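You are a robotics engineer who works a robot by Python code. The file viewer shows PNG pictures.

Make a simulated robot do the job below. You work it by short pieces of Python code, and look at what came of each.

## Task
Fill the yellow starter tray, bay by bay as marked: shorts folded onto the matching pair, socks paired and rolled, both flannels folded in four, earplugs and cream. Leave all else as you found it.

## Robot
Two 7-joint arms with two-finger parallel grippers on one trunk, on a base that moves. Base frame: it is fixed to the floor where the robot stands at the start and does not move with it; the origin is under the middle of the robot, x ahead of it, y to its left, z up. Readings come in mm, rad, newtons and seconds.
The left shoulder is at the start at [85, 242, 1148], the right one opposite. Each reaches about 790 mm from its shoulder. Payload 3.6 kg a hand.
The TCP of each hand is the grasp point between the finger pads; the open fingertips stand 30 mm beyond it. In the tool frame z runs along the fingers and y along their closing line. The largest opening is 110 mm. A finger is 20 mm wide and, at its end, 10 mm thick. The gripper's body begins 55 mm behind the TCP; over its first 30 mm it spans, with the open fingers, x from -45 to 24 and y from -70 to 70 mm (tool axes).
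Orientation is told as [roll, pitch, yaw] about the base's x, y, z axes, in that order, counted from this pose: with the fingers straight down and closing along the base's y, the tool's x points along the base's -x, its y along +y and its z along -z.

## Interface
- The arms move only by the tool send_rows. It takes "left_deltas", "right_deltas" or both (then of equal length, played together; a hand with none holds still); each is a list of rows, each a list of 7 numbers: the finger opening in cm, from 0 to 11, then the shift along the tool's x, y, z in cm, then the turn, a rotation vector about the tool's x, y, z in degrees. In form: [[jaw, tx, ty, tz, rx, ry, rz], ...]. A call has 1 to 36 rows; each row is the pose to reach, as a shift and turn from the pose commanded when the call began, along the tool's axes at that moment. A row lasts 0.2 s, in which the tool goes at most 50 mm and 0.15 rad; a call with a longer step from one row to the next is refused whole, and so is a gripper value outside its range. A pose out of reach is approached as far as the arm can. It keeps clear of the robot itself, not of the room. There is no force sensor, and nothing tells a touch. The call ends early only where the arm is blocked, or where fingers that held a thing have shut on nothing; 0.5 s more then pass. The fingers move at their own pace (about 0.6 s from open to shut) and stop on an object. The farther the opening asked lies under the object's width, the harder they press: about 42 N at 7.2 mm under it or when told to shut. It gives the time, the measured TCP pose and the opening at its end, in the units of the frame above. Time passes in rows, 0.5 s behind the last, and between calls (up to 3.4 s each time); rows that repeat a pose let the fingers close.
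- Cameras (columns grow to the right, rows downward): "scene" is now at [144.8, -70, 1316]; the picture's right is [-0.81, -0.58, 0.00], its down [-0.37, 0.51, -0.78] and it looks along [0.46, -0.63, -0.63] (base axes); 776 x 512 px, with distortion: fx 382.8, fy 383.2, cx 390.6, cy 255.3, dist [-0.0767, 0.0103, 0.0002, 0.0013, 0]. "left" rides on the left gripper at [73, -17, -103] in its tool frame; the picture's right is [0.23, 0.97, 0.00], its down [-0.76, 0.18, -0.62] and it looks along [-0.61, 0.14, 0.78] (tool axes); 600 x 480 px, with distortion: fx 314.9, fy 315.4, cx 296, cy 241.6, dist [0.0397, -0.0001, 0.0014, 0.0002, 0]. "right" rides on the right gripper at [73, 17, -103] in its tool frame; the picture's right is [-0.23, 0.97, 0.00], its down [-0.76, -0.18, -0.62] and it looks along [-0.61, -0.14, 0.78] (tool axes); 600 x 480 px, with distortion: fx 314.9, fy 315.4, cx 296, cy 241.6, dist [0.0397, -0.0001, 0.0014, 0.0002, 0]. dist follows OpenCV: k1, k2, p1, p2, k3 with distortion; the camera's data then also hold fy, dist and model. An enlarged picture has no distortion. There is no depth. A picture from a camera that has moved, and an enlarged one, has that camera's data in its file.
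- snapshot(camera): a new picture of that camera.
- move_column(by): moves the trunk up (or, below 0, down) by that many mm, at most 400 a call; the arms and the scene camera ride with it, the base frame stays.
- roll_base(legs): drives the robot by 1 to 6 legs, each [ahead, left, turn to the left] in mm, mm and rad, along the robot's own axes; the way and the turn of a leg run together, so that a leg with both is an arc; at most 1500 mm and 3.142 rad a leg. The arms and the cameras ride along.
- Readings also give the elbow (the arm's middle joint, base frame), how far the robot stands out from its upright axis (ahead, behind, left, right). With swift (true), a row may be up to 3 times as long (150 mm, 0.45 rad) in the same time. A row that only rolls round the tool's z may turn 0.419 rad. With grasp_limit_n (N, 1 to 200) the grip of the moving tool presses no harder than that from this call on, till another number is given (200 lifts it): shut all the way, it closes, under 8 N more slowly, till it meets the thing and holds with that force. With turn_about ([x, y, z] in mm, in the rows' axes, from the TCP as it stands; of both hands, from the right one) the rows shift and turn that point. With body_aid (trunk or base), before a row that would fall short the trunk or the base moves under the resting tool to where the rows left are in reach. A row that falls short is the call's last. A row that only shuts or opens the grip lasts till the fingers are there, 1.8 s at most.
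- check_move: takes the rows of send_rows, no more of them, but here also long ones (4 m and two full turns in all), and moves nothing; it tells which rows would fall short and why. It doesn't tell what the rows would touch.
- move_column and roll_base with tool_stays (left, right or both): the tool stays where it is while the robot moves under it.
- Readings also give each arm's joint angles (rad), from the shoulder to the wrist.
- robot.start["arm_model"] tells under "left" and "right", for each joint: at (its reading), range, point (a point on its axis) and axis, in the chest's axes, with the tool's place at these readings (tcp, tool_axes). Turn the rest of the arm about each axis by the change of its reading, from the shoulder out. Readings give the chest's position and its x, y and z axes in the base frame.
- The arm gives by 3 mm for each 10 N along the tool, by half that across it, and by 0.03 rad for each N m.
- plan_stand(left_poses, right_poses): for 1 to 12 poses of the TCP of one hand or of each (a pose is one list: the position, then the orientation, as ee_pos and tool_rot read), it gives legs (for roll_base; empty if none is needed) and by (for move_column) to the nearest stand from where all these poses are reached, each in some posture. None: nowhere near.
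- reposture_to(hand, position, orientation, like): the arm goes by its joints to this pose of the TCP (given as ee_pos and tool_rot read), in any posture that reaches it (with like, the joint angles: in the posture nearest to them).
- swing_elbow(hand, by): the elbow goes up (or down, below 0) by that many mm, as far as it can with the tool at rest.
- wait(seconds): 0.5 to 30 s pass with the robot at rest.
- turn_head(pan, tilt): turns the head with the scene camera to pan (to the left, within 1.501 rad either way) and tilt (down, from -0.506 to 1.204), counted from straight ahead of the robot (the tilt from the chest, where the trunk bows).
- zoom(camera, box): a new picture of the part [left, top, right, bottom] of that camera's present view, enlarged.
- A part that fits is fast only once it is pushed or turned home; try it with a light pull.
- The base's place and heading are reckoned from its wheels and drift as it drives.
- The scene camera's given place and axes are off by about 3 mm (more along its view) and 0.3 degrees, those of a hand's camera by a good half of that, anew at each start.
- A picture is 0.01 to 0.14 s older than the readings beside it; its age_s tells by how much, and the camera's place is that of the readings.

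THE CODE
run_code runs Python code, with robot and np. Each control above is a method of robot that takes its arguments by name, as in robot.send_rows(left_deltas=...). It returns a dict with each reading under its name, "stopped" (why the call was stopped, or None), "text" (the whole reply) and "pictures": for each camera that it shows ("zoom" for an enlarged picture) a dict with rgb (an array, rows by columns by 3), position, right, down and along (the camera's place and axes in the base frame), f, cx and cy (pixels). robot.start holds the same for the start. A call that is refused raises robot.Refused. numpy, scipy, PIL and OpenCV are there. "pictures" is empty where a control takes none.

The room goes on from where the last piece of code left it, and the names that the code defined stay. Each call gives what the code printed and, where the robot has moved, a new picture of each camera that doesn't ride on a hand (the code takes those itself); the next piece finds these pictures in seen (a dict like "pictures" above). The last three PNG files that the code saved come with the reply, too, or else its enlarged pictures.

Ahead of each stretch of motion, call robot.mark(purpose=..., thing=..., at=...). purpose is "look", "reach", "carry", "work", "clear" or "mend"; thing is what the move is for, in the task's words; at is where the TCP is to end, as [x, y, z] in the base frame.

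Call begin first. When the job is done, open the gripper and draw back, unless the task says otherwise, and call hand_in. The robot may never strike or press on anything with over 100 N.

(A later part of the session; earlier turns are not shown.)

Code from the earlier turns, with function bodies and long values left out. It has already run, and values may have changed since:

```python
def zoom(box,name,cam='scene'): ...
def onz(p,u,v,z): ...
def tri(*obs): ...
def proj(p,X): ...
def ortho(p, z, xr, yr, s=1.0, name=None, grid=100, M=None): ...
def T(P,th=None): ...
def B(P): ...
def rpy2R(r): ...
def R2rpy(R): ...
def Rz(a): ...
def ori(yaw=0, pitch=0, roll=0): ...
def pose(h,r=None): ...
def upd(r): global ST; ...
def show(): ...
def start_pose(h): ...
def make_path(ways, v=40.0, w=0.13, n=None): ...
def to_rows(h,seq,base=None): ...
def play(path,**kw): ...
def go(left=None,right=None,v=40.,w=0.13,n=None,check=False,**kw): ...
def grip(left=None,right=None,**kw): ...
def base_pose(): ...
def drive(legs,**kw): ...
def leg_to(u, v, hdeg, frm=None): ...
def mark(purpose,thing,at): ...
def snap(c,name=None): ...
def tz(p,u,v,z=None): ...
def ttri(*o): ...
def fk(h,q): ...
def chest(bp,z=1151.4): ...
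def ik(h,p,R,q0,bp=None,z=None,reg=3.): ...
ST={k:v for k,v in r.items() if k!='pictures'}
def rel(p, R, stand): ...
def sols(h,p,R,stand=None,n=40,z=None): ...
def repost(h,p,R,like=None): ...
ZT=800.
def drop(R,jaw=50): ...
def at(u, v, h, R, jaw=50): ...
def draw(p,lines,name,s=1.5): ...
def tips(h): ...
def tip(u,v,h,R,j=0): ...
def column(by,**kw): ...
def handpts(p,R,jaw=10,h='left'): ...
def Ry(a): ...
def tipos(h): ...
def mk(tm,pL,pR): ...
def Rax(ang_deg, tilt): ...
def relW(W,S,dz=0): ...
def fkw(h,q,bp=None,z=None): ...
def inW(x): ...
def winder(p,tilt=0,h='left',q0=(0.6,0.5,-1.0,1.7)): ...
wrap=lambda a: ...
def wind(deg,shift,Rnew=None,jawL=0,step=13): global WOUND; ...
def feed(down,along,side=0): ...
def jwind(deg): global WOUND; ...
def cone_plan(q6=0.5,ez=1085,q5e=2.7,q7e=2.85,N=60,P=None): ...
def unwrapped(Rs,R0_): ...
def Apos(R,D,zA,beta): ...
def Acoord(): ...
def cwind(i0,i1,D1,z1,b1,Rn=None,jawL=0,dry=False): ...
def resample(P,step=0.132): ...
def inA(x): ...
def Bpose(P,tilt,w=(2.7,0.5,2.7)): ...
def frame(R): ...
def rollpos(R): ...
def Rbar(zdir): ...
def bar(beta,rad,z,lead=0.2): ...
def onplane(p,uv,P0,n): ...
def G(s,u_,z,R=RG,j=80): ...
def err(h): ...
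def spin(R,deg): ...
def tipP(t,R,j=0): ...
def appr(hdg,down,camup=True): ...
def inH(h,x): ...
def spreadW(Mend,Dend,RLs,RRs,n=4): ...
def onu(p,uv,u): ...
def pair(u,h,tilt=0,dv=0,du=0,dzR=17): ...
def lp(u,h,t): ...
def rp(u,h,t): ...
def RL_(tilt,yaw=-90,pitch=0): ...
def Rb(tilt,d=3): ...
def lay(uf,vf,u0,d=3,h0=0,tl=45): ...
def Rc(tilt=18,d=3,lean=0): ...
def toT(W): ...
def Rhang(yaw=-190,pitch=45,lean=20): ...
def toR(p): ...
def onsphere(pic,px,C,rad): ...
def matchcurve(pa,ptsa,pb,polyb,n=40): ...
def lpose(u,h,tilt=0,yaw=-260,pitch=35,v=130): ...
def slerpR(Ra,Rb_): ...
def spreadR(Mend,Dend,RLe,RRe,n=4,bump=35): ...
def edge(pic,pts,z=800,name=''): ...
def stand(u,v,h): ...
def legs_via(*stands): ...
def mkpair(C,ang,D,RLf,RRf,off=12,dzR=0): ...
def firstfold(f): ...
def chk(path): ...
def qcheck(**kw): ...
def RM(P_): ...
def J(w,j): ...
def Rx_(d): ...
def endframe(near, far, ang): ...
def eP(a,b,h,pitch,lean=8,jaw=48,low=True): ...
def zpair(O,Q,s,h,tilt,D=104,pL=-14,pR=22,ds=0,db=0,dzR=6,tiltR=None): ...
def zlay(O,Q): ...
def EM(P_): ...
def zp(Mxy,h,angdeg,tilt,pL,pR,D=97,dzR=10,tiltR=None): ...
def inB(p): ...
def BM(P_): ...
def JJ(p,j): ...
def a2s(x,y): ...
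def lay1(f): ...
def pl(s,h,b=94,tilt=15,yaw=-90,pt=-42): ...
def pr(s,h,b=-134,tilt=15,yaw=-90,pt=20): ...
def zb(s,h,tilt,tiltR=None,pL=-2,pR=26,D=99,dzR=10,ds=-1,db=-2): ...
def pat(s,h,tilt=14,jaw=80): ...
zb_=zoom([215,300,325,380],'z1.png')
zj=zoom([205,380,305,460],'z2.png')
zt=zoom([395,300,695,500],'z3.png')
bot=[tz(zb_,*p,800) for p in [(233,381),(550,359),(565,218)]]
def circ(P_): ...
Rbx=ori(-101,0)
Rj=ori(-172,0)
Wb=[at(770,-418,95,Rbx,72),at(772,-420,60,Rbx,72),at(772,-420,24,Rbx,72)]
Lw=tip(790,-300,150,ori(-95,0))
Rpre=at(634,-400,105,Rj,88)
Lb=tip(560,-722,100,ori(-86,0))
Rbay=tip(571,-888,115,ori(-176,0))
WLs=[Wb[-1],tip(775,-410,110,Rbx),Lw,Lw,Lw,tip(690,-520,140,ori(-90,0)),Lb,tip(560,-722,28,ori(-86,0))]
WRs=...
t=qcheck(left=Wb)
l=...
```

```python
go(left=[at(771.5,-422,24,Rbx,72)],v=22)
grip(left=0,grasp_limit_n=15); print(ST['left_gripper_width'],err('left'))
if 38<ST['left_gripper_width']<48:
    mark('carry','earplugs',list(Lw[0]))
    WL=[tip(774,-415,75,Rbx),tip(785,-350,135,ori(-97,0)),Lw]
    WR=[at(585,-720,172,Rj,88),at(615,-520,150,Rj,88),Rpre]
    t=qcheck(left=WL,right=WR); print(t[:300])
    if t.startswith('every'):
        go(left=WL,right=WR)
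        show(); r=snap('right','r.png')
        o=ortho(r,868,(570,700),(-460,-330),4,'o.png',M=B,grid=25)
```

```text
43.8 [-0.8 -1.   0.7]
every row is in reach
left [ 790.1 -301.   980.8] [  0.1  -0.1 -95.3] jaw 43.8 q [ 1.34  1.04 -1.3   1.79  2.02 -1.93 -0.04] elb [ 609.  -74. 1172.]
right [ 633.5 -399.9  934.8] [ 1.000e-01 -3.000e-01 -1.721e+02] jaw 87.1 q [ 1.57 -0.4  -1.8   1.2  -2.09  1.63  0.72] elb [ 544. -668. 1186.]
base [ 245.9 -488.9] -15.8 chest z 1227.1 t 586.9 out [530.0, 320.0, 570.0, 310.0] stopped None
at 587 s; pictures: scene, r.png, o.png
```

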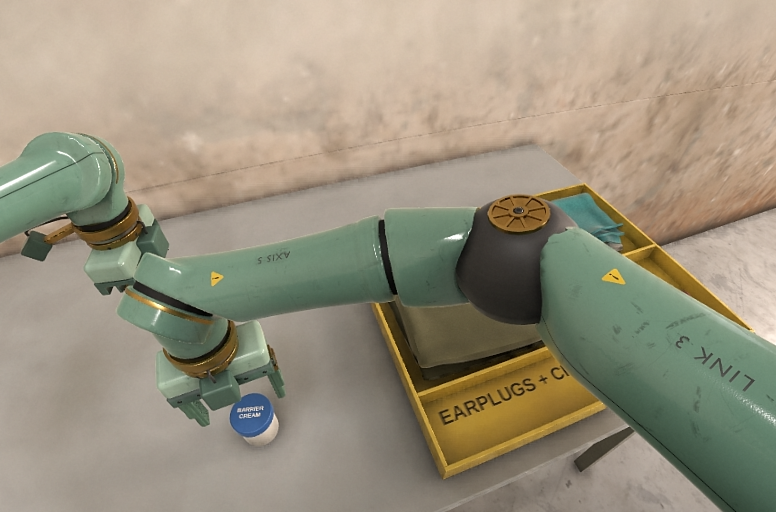

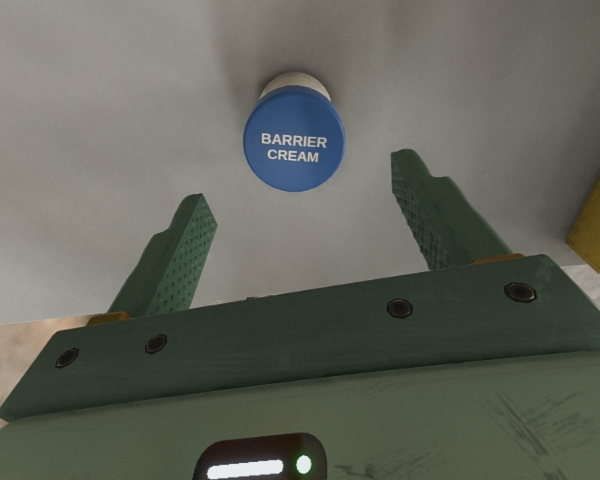

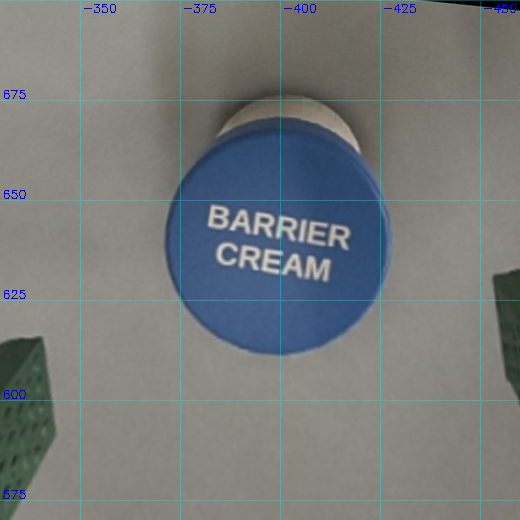

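```python
show()
print(tipos('left'), tipos('right'))
p=snap('right','r.png'); q=snap('scene','s.png'); l=snap('left','l.png')
import inspect
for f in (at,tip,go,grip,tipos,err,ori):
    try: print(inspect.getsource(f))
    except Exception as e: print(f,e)
```

```text
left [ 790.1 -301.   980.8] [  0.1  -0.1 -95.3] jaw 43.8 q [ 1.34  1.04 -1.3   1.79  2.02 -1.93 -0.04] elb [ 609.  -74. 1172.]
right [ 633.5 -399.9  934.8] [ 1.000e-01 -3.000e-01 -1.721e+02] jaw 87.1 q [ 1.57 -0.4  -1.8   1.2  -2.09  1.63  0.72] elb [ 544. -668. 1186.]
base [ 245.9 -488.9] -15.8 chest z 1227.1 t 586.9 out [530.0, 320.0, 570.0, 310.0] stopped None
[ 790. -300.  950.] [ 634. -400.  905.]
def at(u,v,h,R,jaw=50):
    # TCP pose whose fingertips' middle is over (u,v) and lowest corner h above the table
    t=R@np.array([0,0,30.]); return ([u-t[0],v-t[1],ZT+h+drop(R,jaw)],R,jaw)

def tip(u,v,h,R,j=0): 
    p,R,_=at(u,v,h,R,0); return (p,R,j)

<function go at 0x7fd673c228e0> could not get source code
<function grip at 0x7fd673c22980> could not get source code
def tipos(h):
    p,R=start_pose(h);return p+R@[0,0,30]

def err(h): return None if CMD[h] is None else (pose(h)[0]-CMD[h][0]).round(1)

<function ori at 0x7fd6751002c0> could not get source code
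at 587 s; pictures: r.png, s.png, l.png
```

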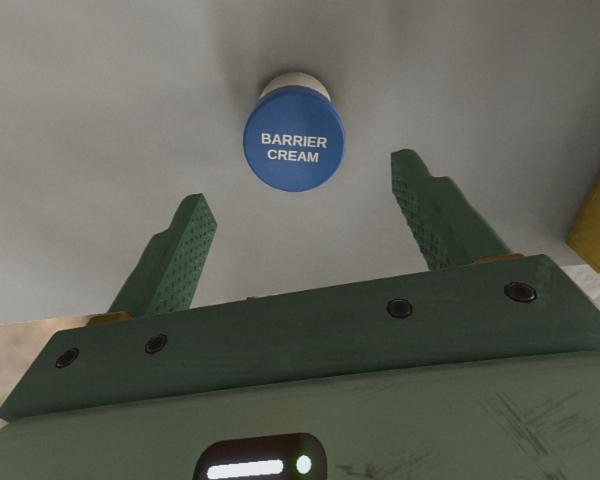

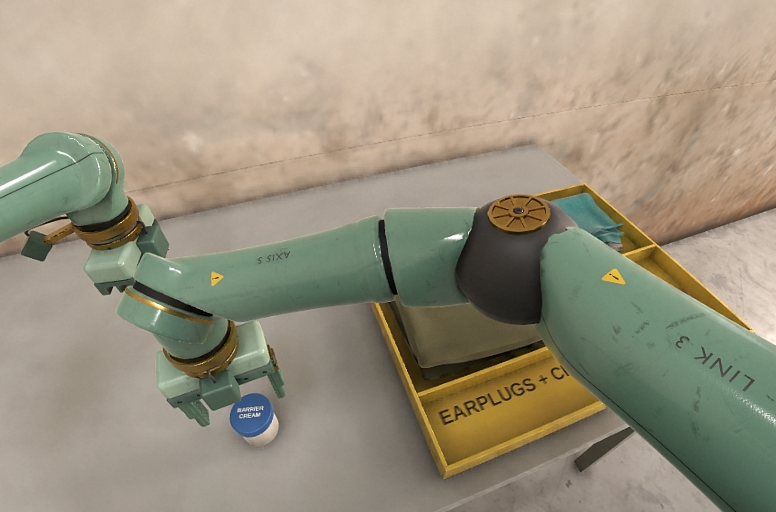

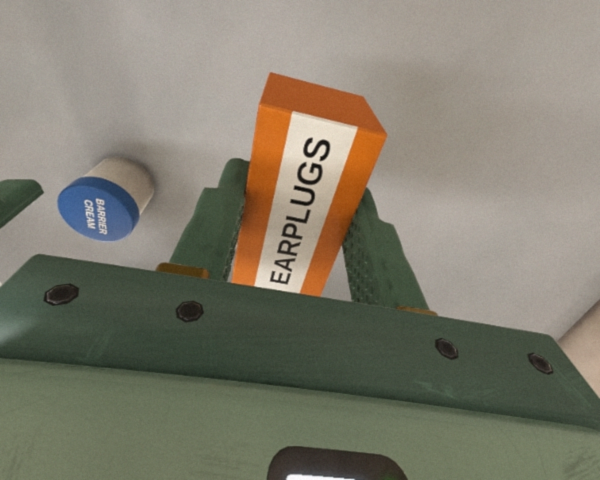

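```python
mark('reach','cream',[639,-399,ZT+72])
r=go(right=[at(639,-399,42,Rj,88)])
print(err('right'))
r=grip(right=0,grasp_limit_n=20)
show(); print(err('right'))
p=snap('right','r.png'); l=snap('left','l.png')
```

```text
[-0.   0.7 -0.2]
left [ 789.5 -300.3  980.2] [  0.1   0.  -95.3] jaw 43.8 q [ 1.34  1.04 -1.3   1.79  2.02 -1.93 -0.04] elb [ 608.  -74. 1171.]
right [ 638.9 -398.9  872.2] [ 1.00e-01 -1.00e-01 -1.72e+02] jaw 57.0 q [ 1.27 -0.41 -1.69  1.06 -2.45  1.73  0.58] elb [ 522. -659. 1112.]
base [ 245.9 -488.8] -15.8 chest z 1227.1 t 590.2 out [530.0, 320.0, 570.0, 310.0] stopped None
[-0.1  0.1  0.2]
at 590 s; pictures: scene, r.png, l.png
```

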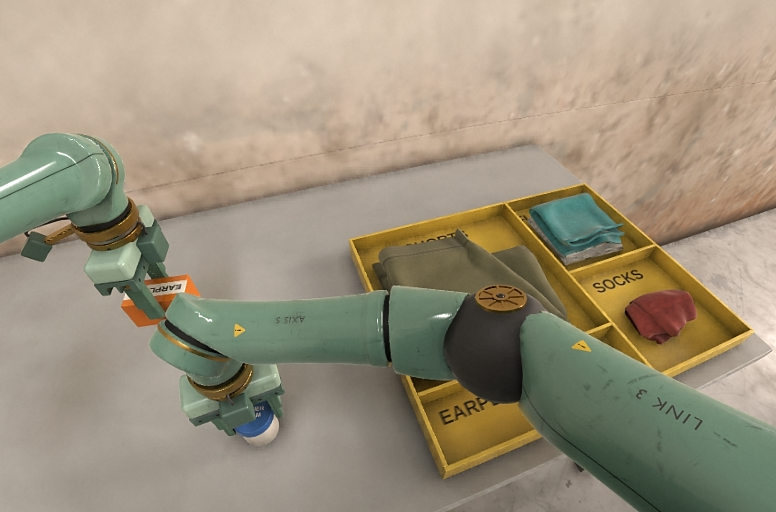

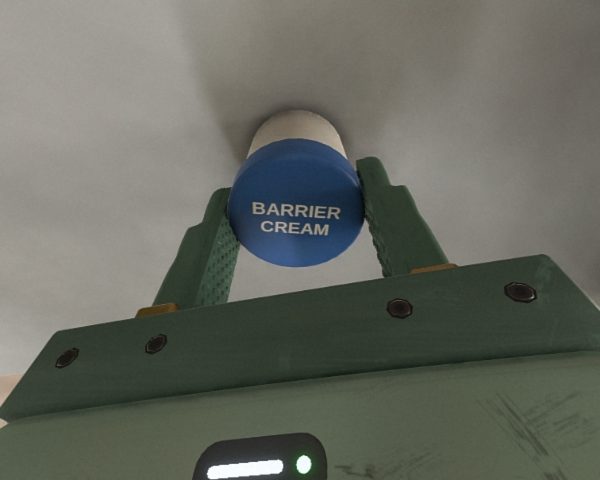

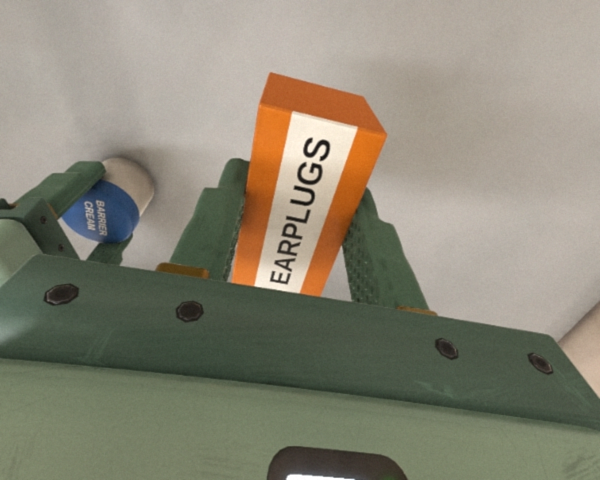

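```python
L=[tip(785,-305,150,ori(-95,0)),tip(690,-520,140,ori(-90,0)),Lb]
Rr=[tip(634,-408,125,Rj),tip(595,-680,135,Rj),Rbay]
t=qcheck(left=L,right=Rr)
print(t)
```

```text
every row is in reach
at 590 s; pictures: scene
```

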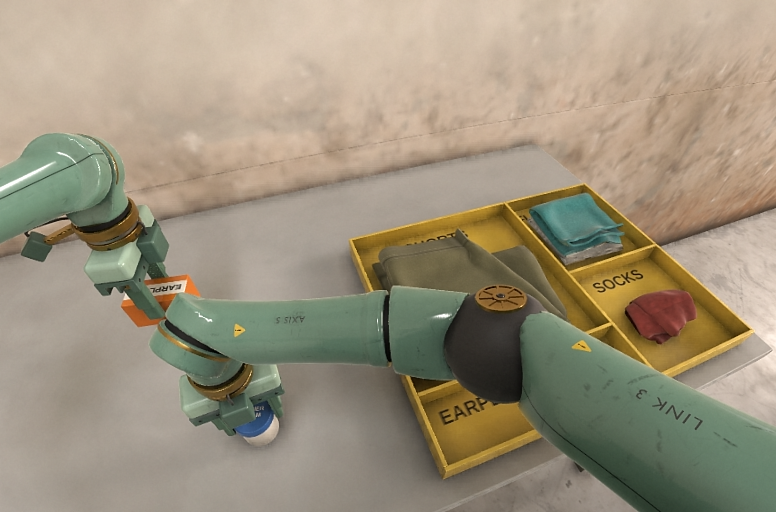

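```python
mark('carry','earplugs and cream',[571,-888,ZT+145])
r=go(left=L,right=Rr)
show(); print(err('left'),err('right'))
p=snap('right','r.png'); l=snap('left','l.png')
```

```text
left [ 559.6 -722.9  929.6] [  0.1   0.2 -85.9] jaw 43.8 q [ 1.39 -0.22 -1.61  1.38  1.88 -1.87  0.98] elb [ 621. -441. 1137.]
right [ 571.1 -887.5  945.5] [-1.000e-01  1.000e-01 -1.757e+02] jaw 57.0 q [ 1.47  1.1  -1.61  2.   -2.27  1.68  0.07] elb [  328. -1037.  1188.]
base [ 245.9 -488.9] -15.8 chest z 1227.1 t 594.6 out [520.0, 320.0, 300.0, 570.0] stopped None
[-0.4 -0.9 -0.4] [0.1 0.5 0.5]
at 595 s; pictures: scene, r.png, l.png
```

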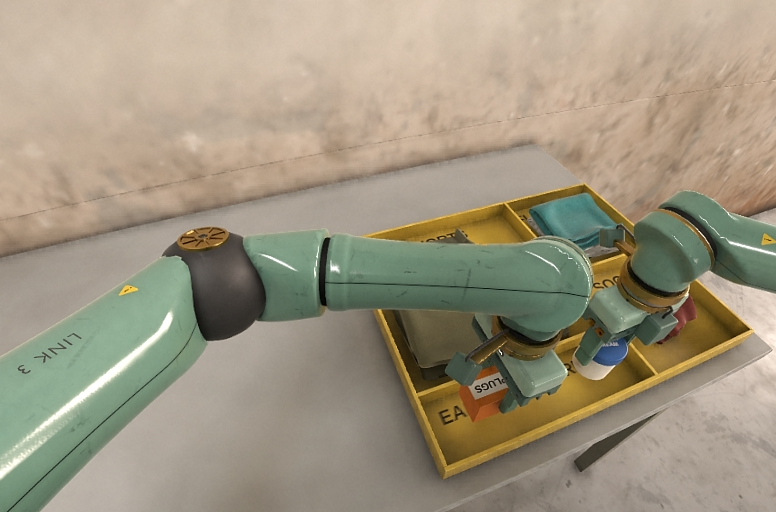

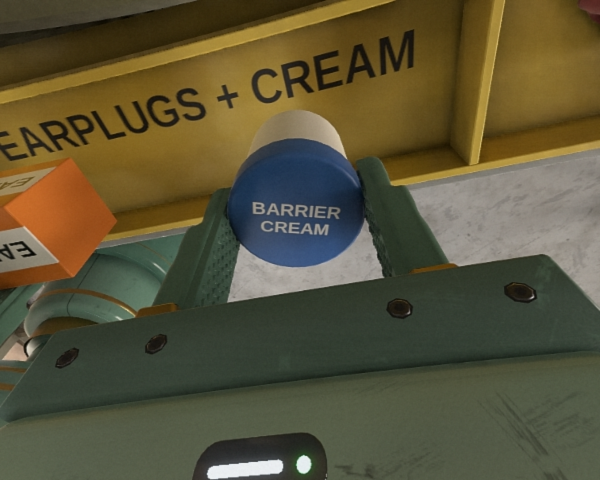

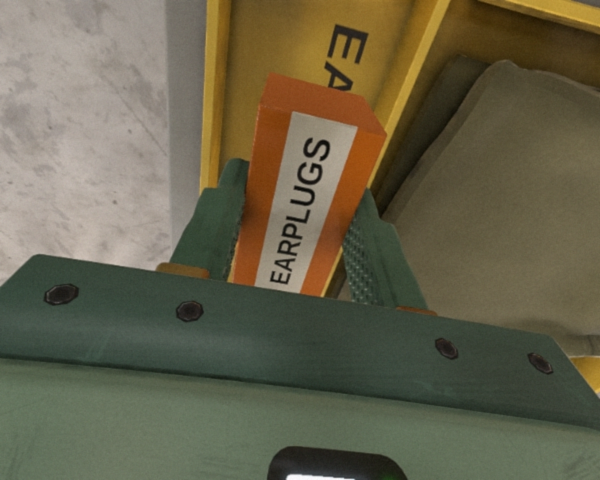

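```python
for n,(x,y) in {'nearrim1':(211,20),'nearrim2':(208,170),'div1':(441,5),'div2':(383,130)}.items(): print('L',n,tz(l,x,y,843).round(0))
for n,(x,y) in {'div1':(10,95),'div2':(330,12),'near1':(130,234),'near2':(560,160),'end1':(497,10),'end2':(474,160)}.items(): print('R',n,tz(p,x,y,843+8).round(0))
ortho(l,843,(450,680),(-860,-600),3,'ol.png',M=B,grid=20)
ortho(p,851,(450,680),(-1040,-740),3,'or.png',M=B,grid=20)
```

```text
L nearrim1 [ 503. -676.  843.]
L nearrim2 [ 511. -756.  843.]
L div1 [ 606. -639.  843.]
L div2 [ 607. -699.  843.]
R div1 [ 620. -730.  851.]
R div2 [ 632. -914.  851.]
R near1 [ 517. -748.  851.]
R near2 [  530. -1054.   851.]
R end1 [ 619. -996.  851.]
R end2 [  539. -1001.   851.]
at 595 s; pictures: ol.png, or.png
```

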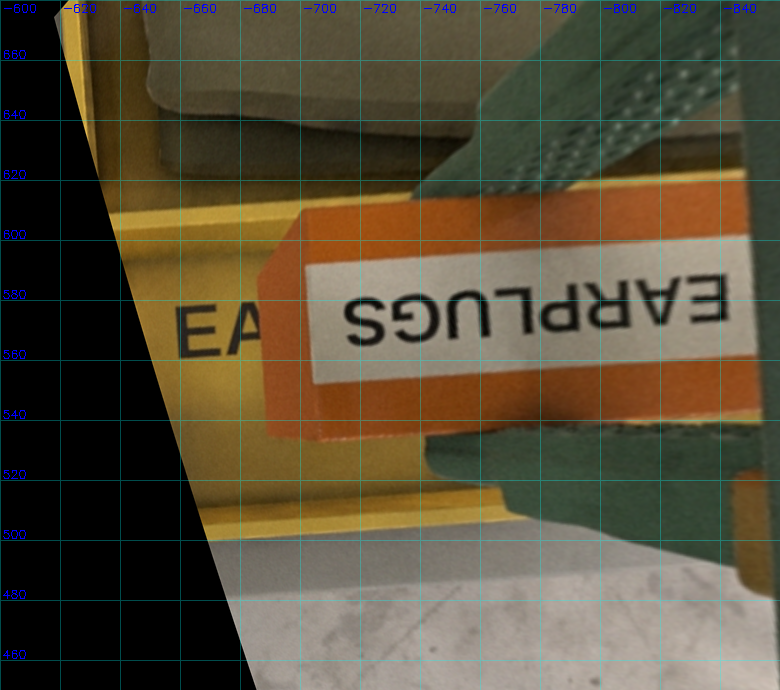

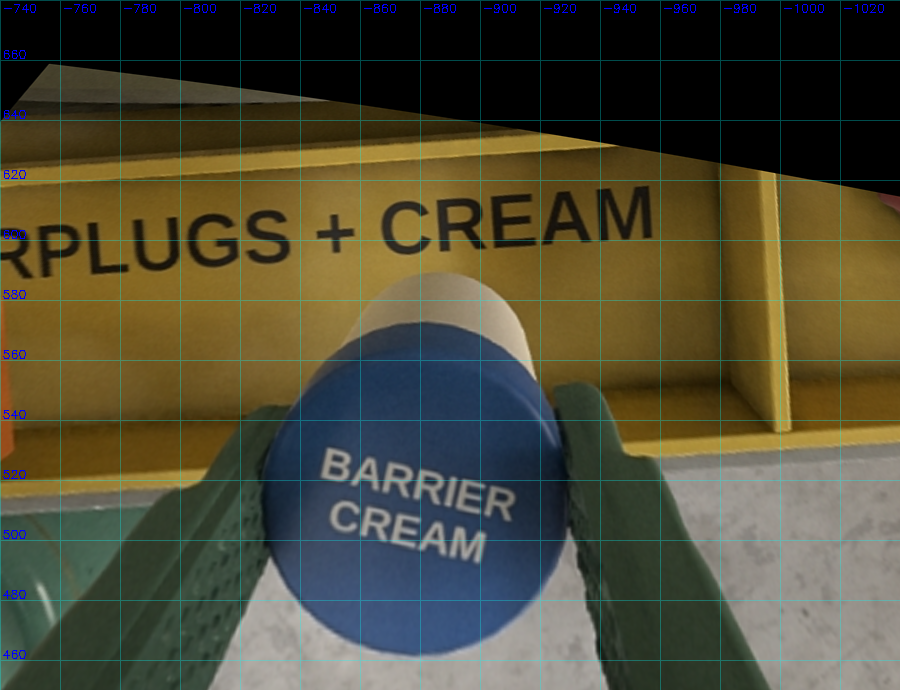

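```python
p0,l0=p,l
RL=ori(-86,0); RR=ori(-176,0)
mark('carry','earplugs and cream',[577,-888,ZT+76])
r=go(left=[tip(560,-722,45,RL),tip(560,-722,28,RL)],right=[tip(577,-888,63,RR),tip(577,-888,46,RR)],v=25)
show(); print(err('left'),err('right'))
p=snap('right','r.png'); l=snap('left','l.png')
```

```text
left [ 558.9 -723.2  861.5] [  0.2   0.1 -86.1] jaw 43.8 q [ 1.25 -0.23 -1.67  1.26  1.7  -1.75  0.85] elb [ 602. -441. 1097.]
right [ 577.3 -887.1  879.5] [-1.000e-01  1.000e-01 -1.757e+02] jaw 57.0 q [ 1.33  1.03 -1.63  1.89 -2.32  1.53  0.11] elb [  340. -1027.  1159.]
base [ 245.9 -488.9] -15.8 chest z 1227.5 t 595.7 out [520.0, 320.0, 310.0, 560.0] stopped None
[-1.1 -1.2  3.5] [0.3 0.9 3.5]
at 596 s; pictures: scene, r.png, l.png
```

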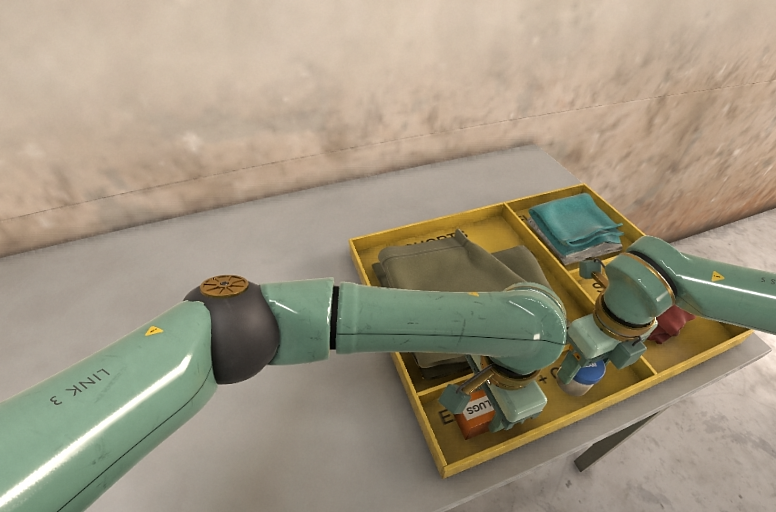

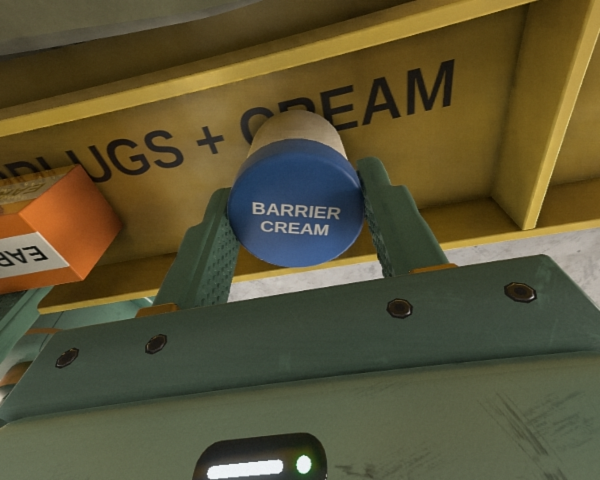

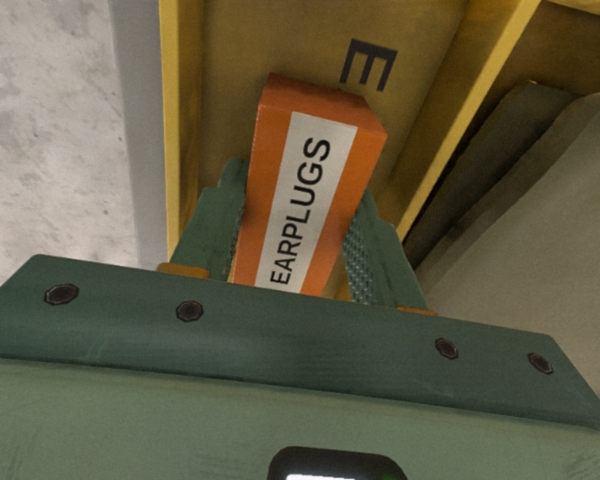

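```python
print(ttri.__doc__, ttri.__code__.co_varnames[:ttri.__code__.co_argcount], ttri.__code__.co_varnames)
print(p['position'],l['position'])
from PIL import Image
def crop(pic,box,s,name):
    Image.fromarray(pic['rgb']).crop(box).resize(((box[2]-box[0])*s,(box[3]-box[1])*s),Image.BICUBIC).save(name)
ortho(p0,812,(520,660),(-1010,-740),3,'a.png',M=B,grid=20)
ortho(p,812,(520,660),(-1010,-740),3,'b.png',M=B,grid=20)
def gray(x): return x.astype(float).mean(2)
def best(pa,pb,box,zs):
    import cv2
    out=[]
    for z in zs:
        ortho(pa,z,box[0],box[1],2,'/tmp/_a.png',M=B); ortho(pb,z,box[0],box[1],2,'/tmp/_b.png',M=B)
        a=gray(np.array(Image.open('/tmp/_a.png').convert('RGB'))); b=gray(np.array(Image.open('/tmp/_b.png').convert('RGB')))
        a-=a.mean(); b-=b.mean()
        out.append((z,round((a*b).sum()/np.sqrt((a*a).sum()*(b*b).sum()),3)))
    return out
```

```text
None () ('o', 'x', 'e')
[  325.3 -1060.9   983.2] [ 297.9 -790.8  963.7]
at 596 s; pictures: a.png, b.png
```

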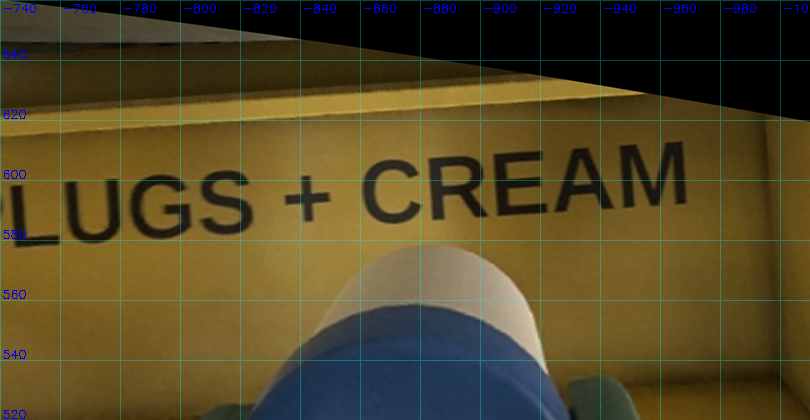

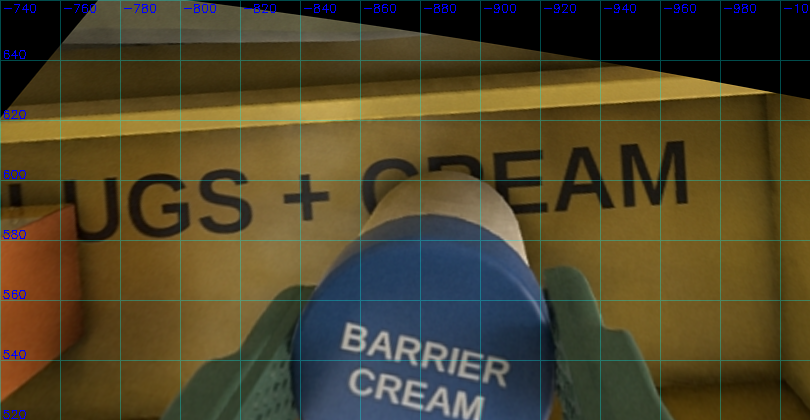

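```python
r=robot.snapshot(camera='left')
print(r['text'][:900])
print(best(l0,l,((560,590),(-680,-650)),range(796,822,2)))
```

```text
taken
[(796, np.float64(0.747)), (798, np.float64(0.779)), (800, np.float64(0.807)), (802, np.float64(0.828)), (804, np.float64(0.839)), (806, np.float64(0.841)), (808, np.float64(0.833)), (810, np.float64(0.811)), (812, np.float64(0.775)), (814, np.float64(0.728)), (816, np.float64(0.676)), (818, np.float64(0.622)), (820, np.float64(0.569))]
at 596 s; pictures: _a.png, _b.png
```

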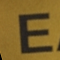

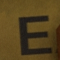

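```python
mark('clear','earplugs and cream',[490,-930,ZT+210])
r=grip(left=60,right=80)
show(); print(err('left'),err('right'))
L=[at(560,-722,110,RL,60),at(560,-560,180,ori(-75,0),60)]
Rr=[at(577,-888,125,RR,80),at(480,-940,190,ori(-170,0),80)]
t=qcheck(left=L,right=Rr); print(t)
p=snap('right','r.png'); l=snap('left','l.png')
```

```text
left [ 559.  -722.8  857.5] [  0.1   0.1 -86.1] jaw 59.8 q [ 1.24 -0.23 -1.67  1.26  1.69 -1.75  0.85] elb [ 602. -440. 1095.]
right [ 576.9 -887.3  875.9] [-1.000e-01  2.000e-01 -1.757e+02] jaw 79.8 q [ 1.32  1.03 -1.63  1.89 -2.32  1.52  0.12] elb [  339. -1028.  1157.]
base [ 245.9 -488.8] -15.8 chest z 1227.1 t 596.6 out [520.0, 320.0, 300.0, 560.0] stopped None
[-1.  -0.8 -0.5] [-0.1  0.7 -0.1]
every row is in reach
at 597 s; pictures: scene, r.png, l.png
```

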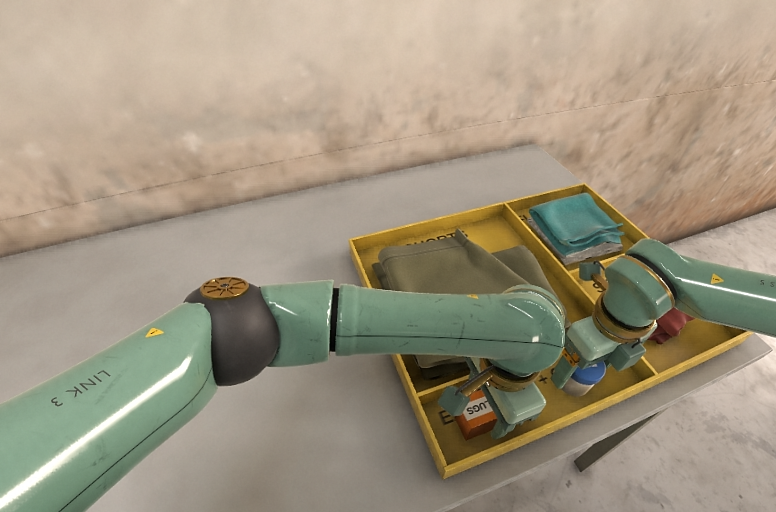

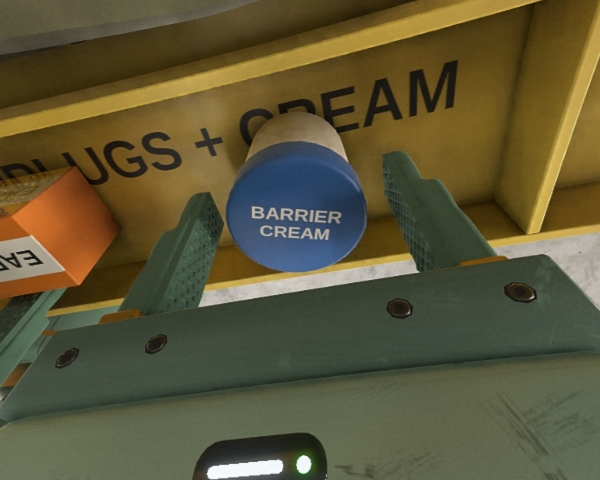

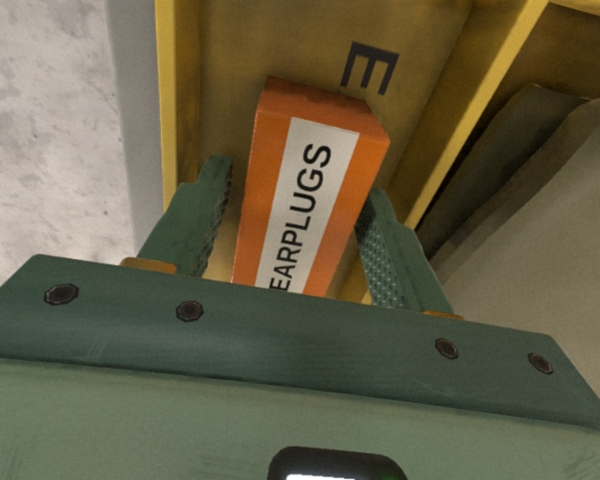

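```python
L=[at(560,-722,110,RL,60),at(580,-420,180,ori(-70,0),70)]
Rr=[at(577,-888,125,RR,80),at(450,-960,190,ori(-170,0),80)]
t=qcheck(left=L,right=Rr); print(t)
if t.startswith('every'):
    mark('clear','earplugs and cream',[450,-960,ZT+220])
    r=go(left=L,right=Rr)
    show()
    p=snap('right','r.png'); l=snap('left','l.png')
```

```text
every row is in reach
left [ 579.4 -421.  1010. ] [  0.1   0.  -70.1] jaw 68.6 q [ 1.6   0.79 -1.58  2.46  2.09 -1.92  1.33] elb [ 656. -142. 1203.]
right [ 449.8 -959.1 1020. ] [-1.000e-01  2.000e-01 -1.698e+02] jaw 79.8 q [ 1.61  1.61 -1.55  2.28 -2.19  1.84 -0.36] elb [  172. -1043.  1224.]
base [ 245.9 -488.9] -15.8 chest z 1226.9 t 600.2 out [420.0, 320.0, 510.0, 620.0] stopped None
at 600 s; pictures: scene, r.png, l.png
```

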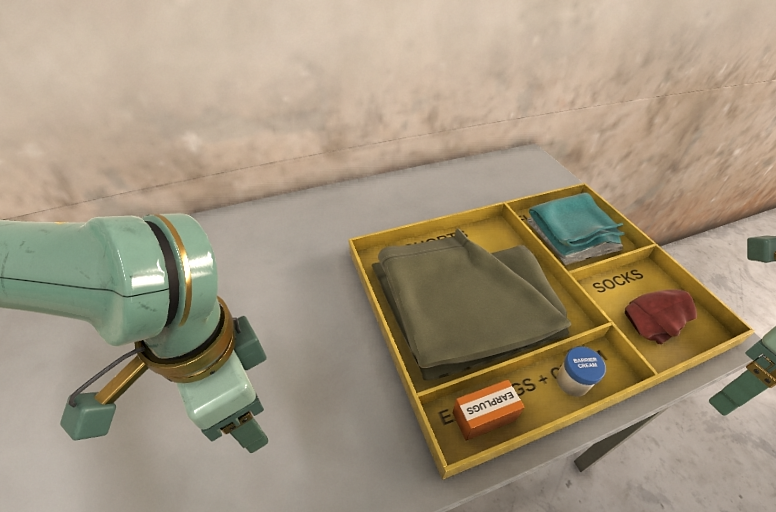

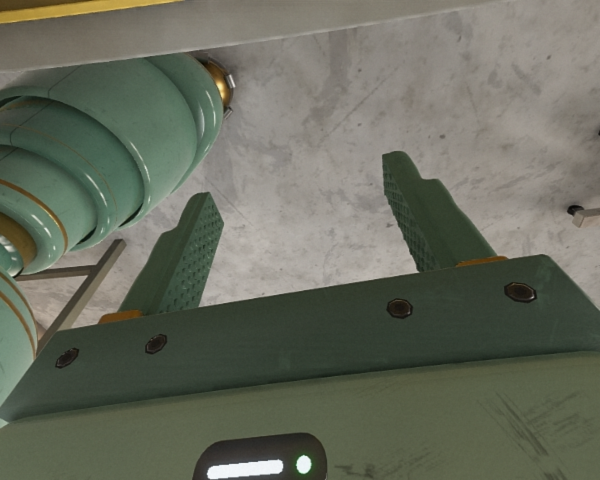

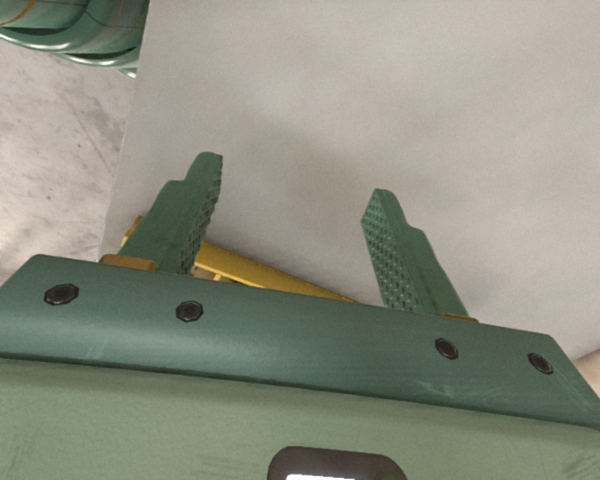

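```python
z1=zoom([335,170,765,490],'z1.png','scene')
z2=zoom([500,175,720,360],'z2.png','scene')
z3=zoom([360,215,590,395],'z3.png','scene')
```

```text
at 600 s; pictures: z1.png, z2.png, z3.png
```

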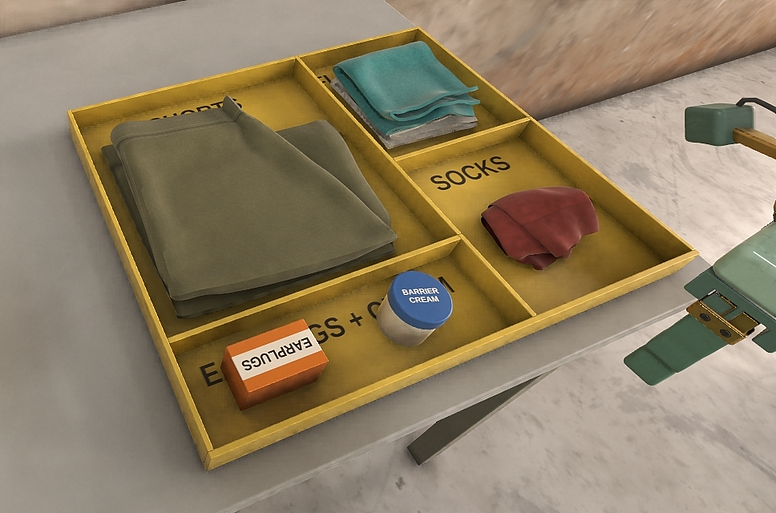

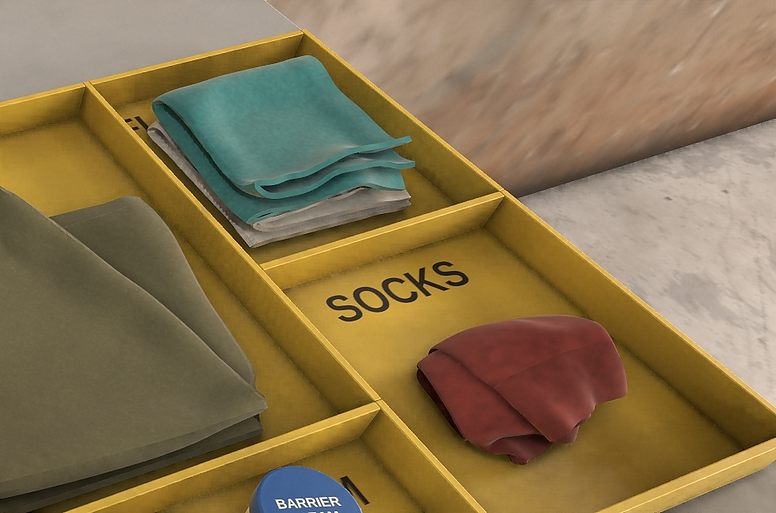

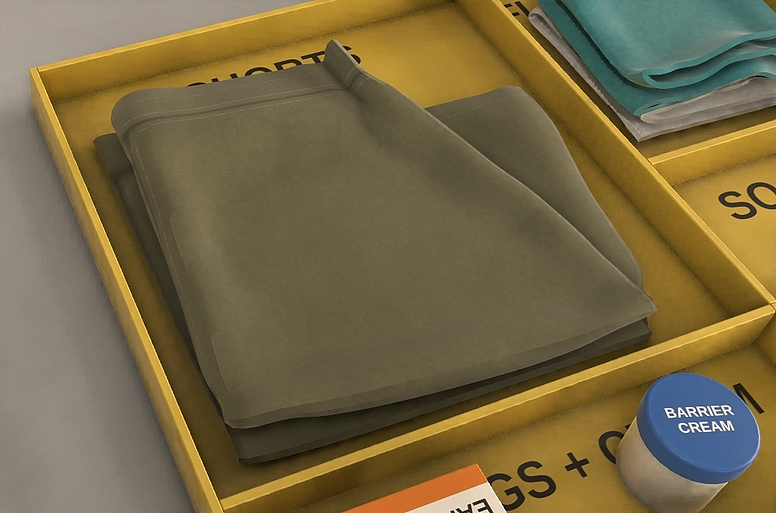

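Request:
hand_in()

```text
Handed in.
```

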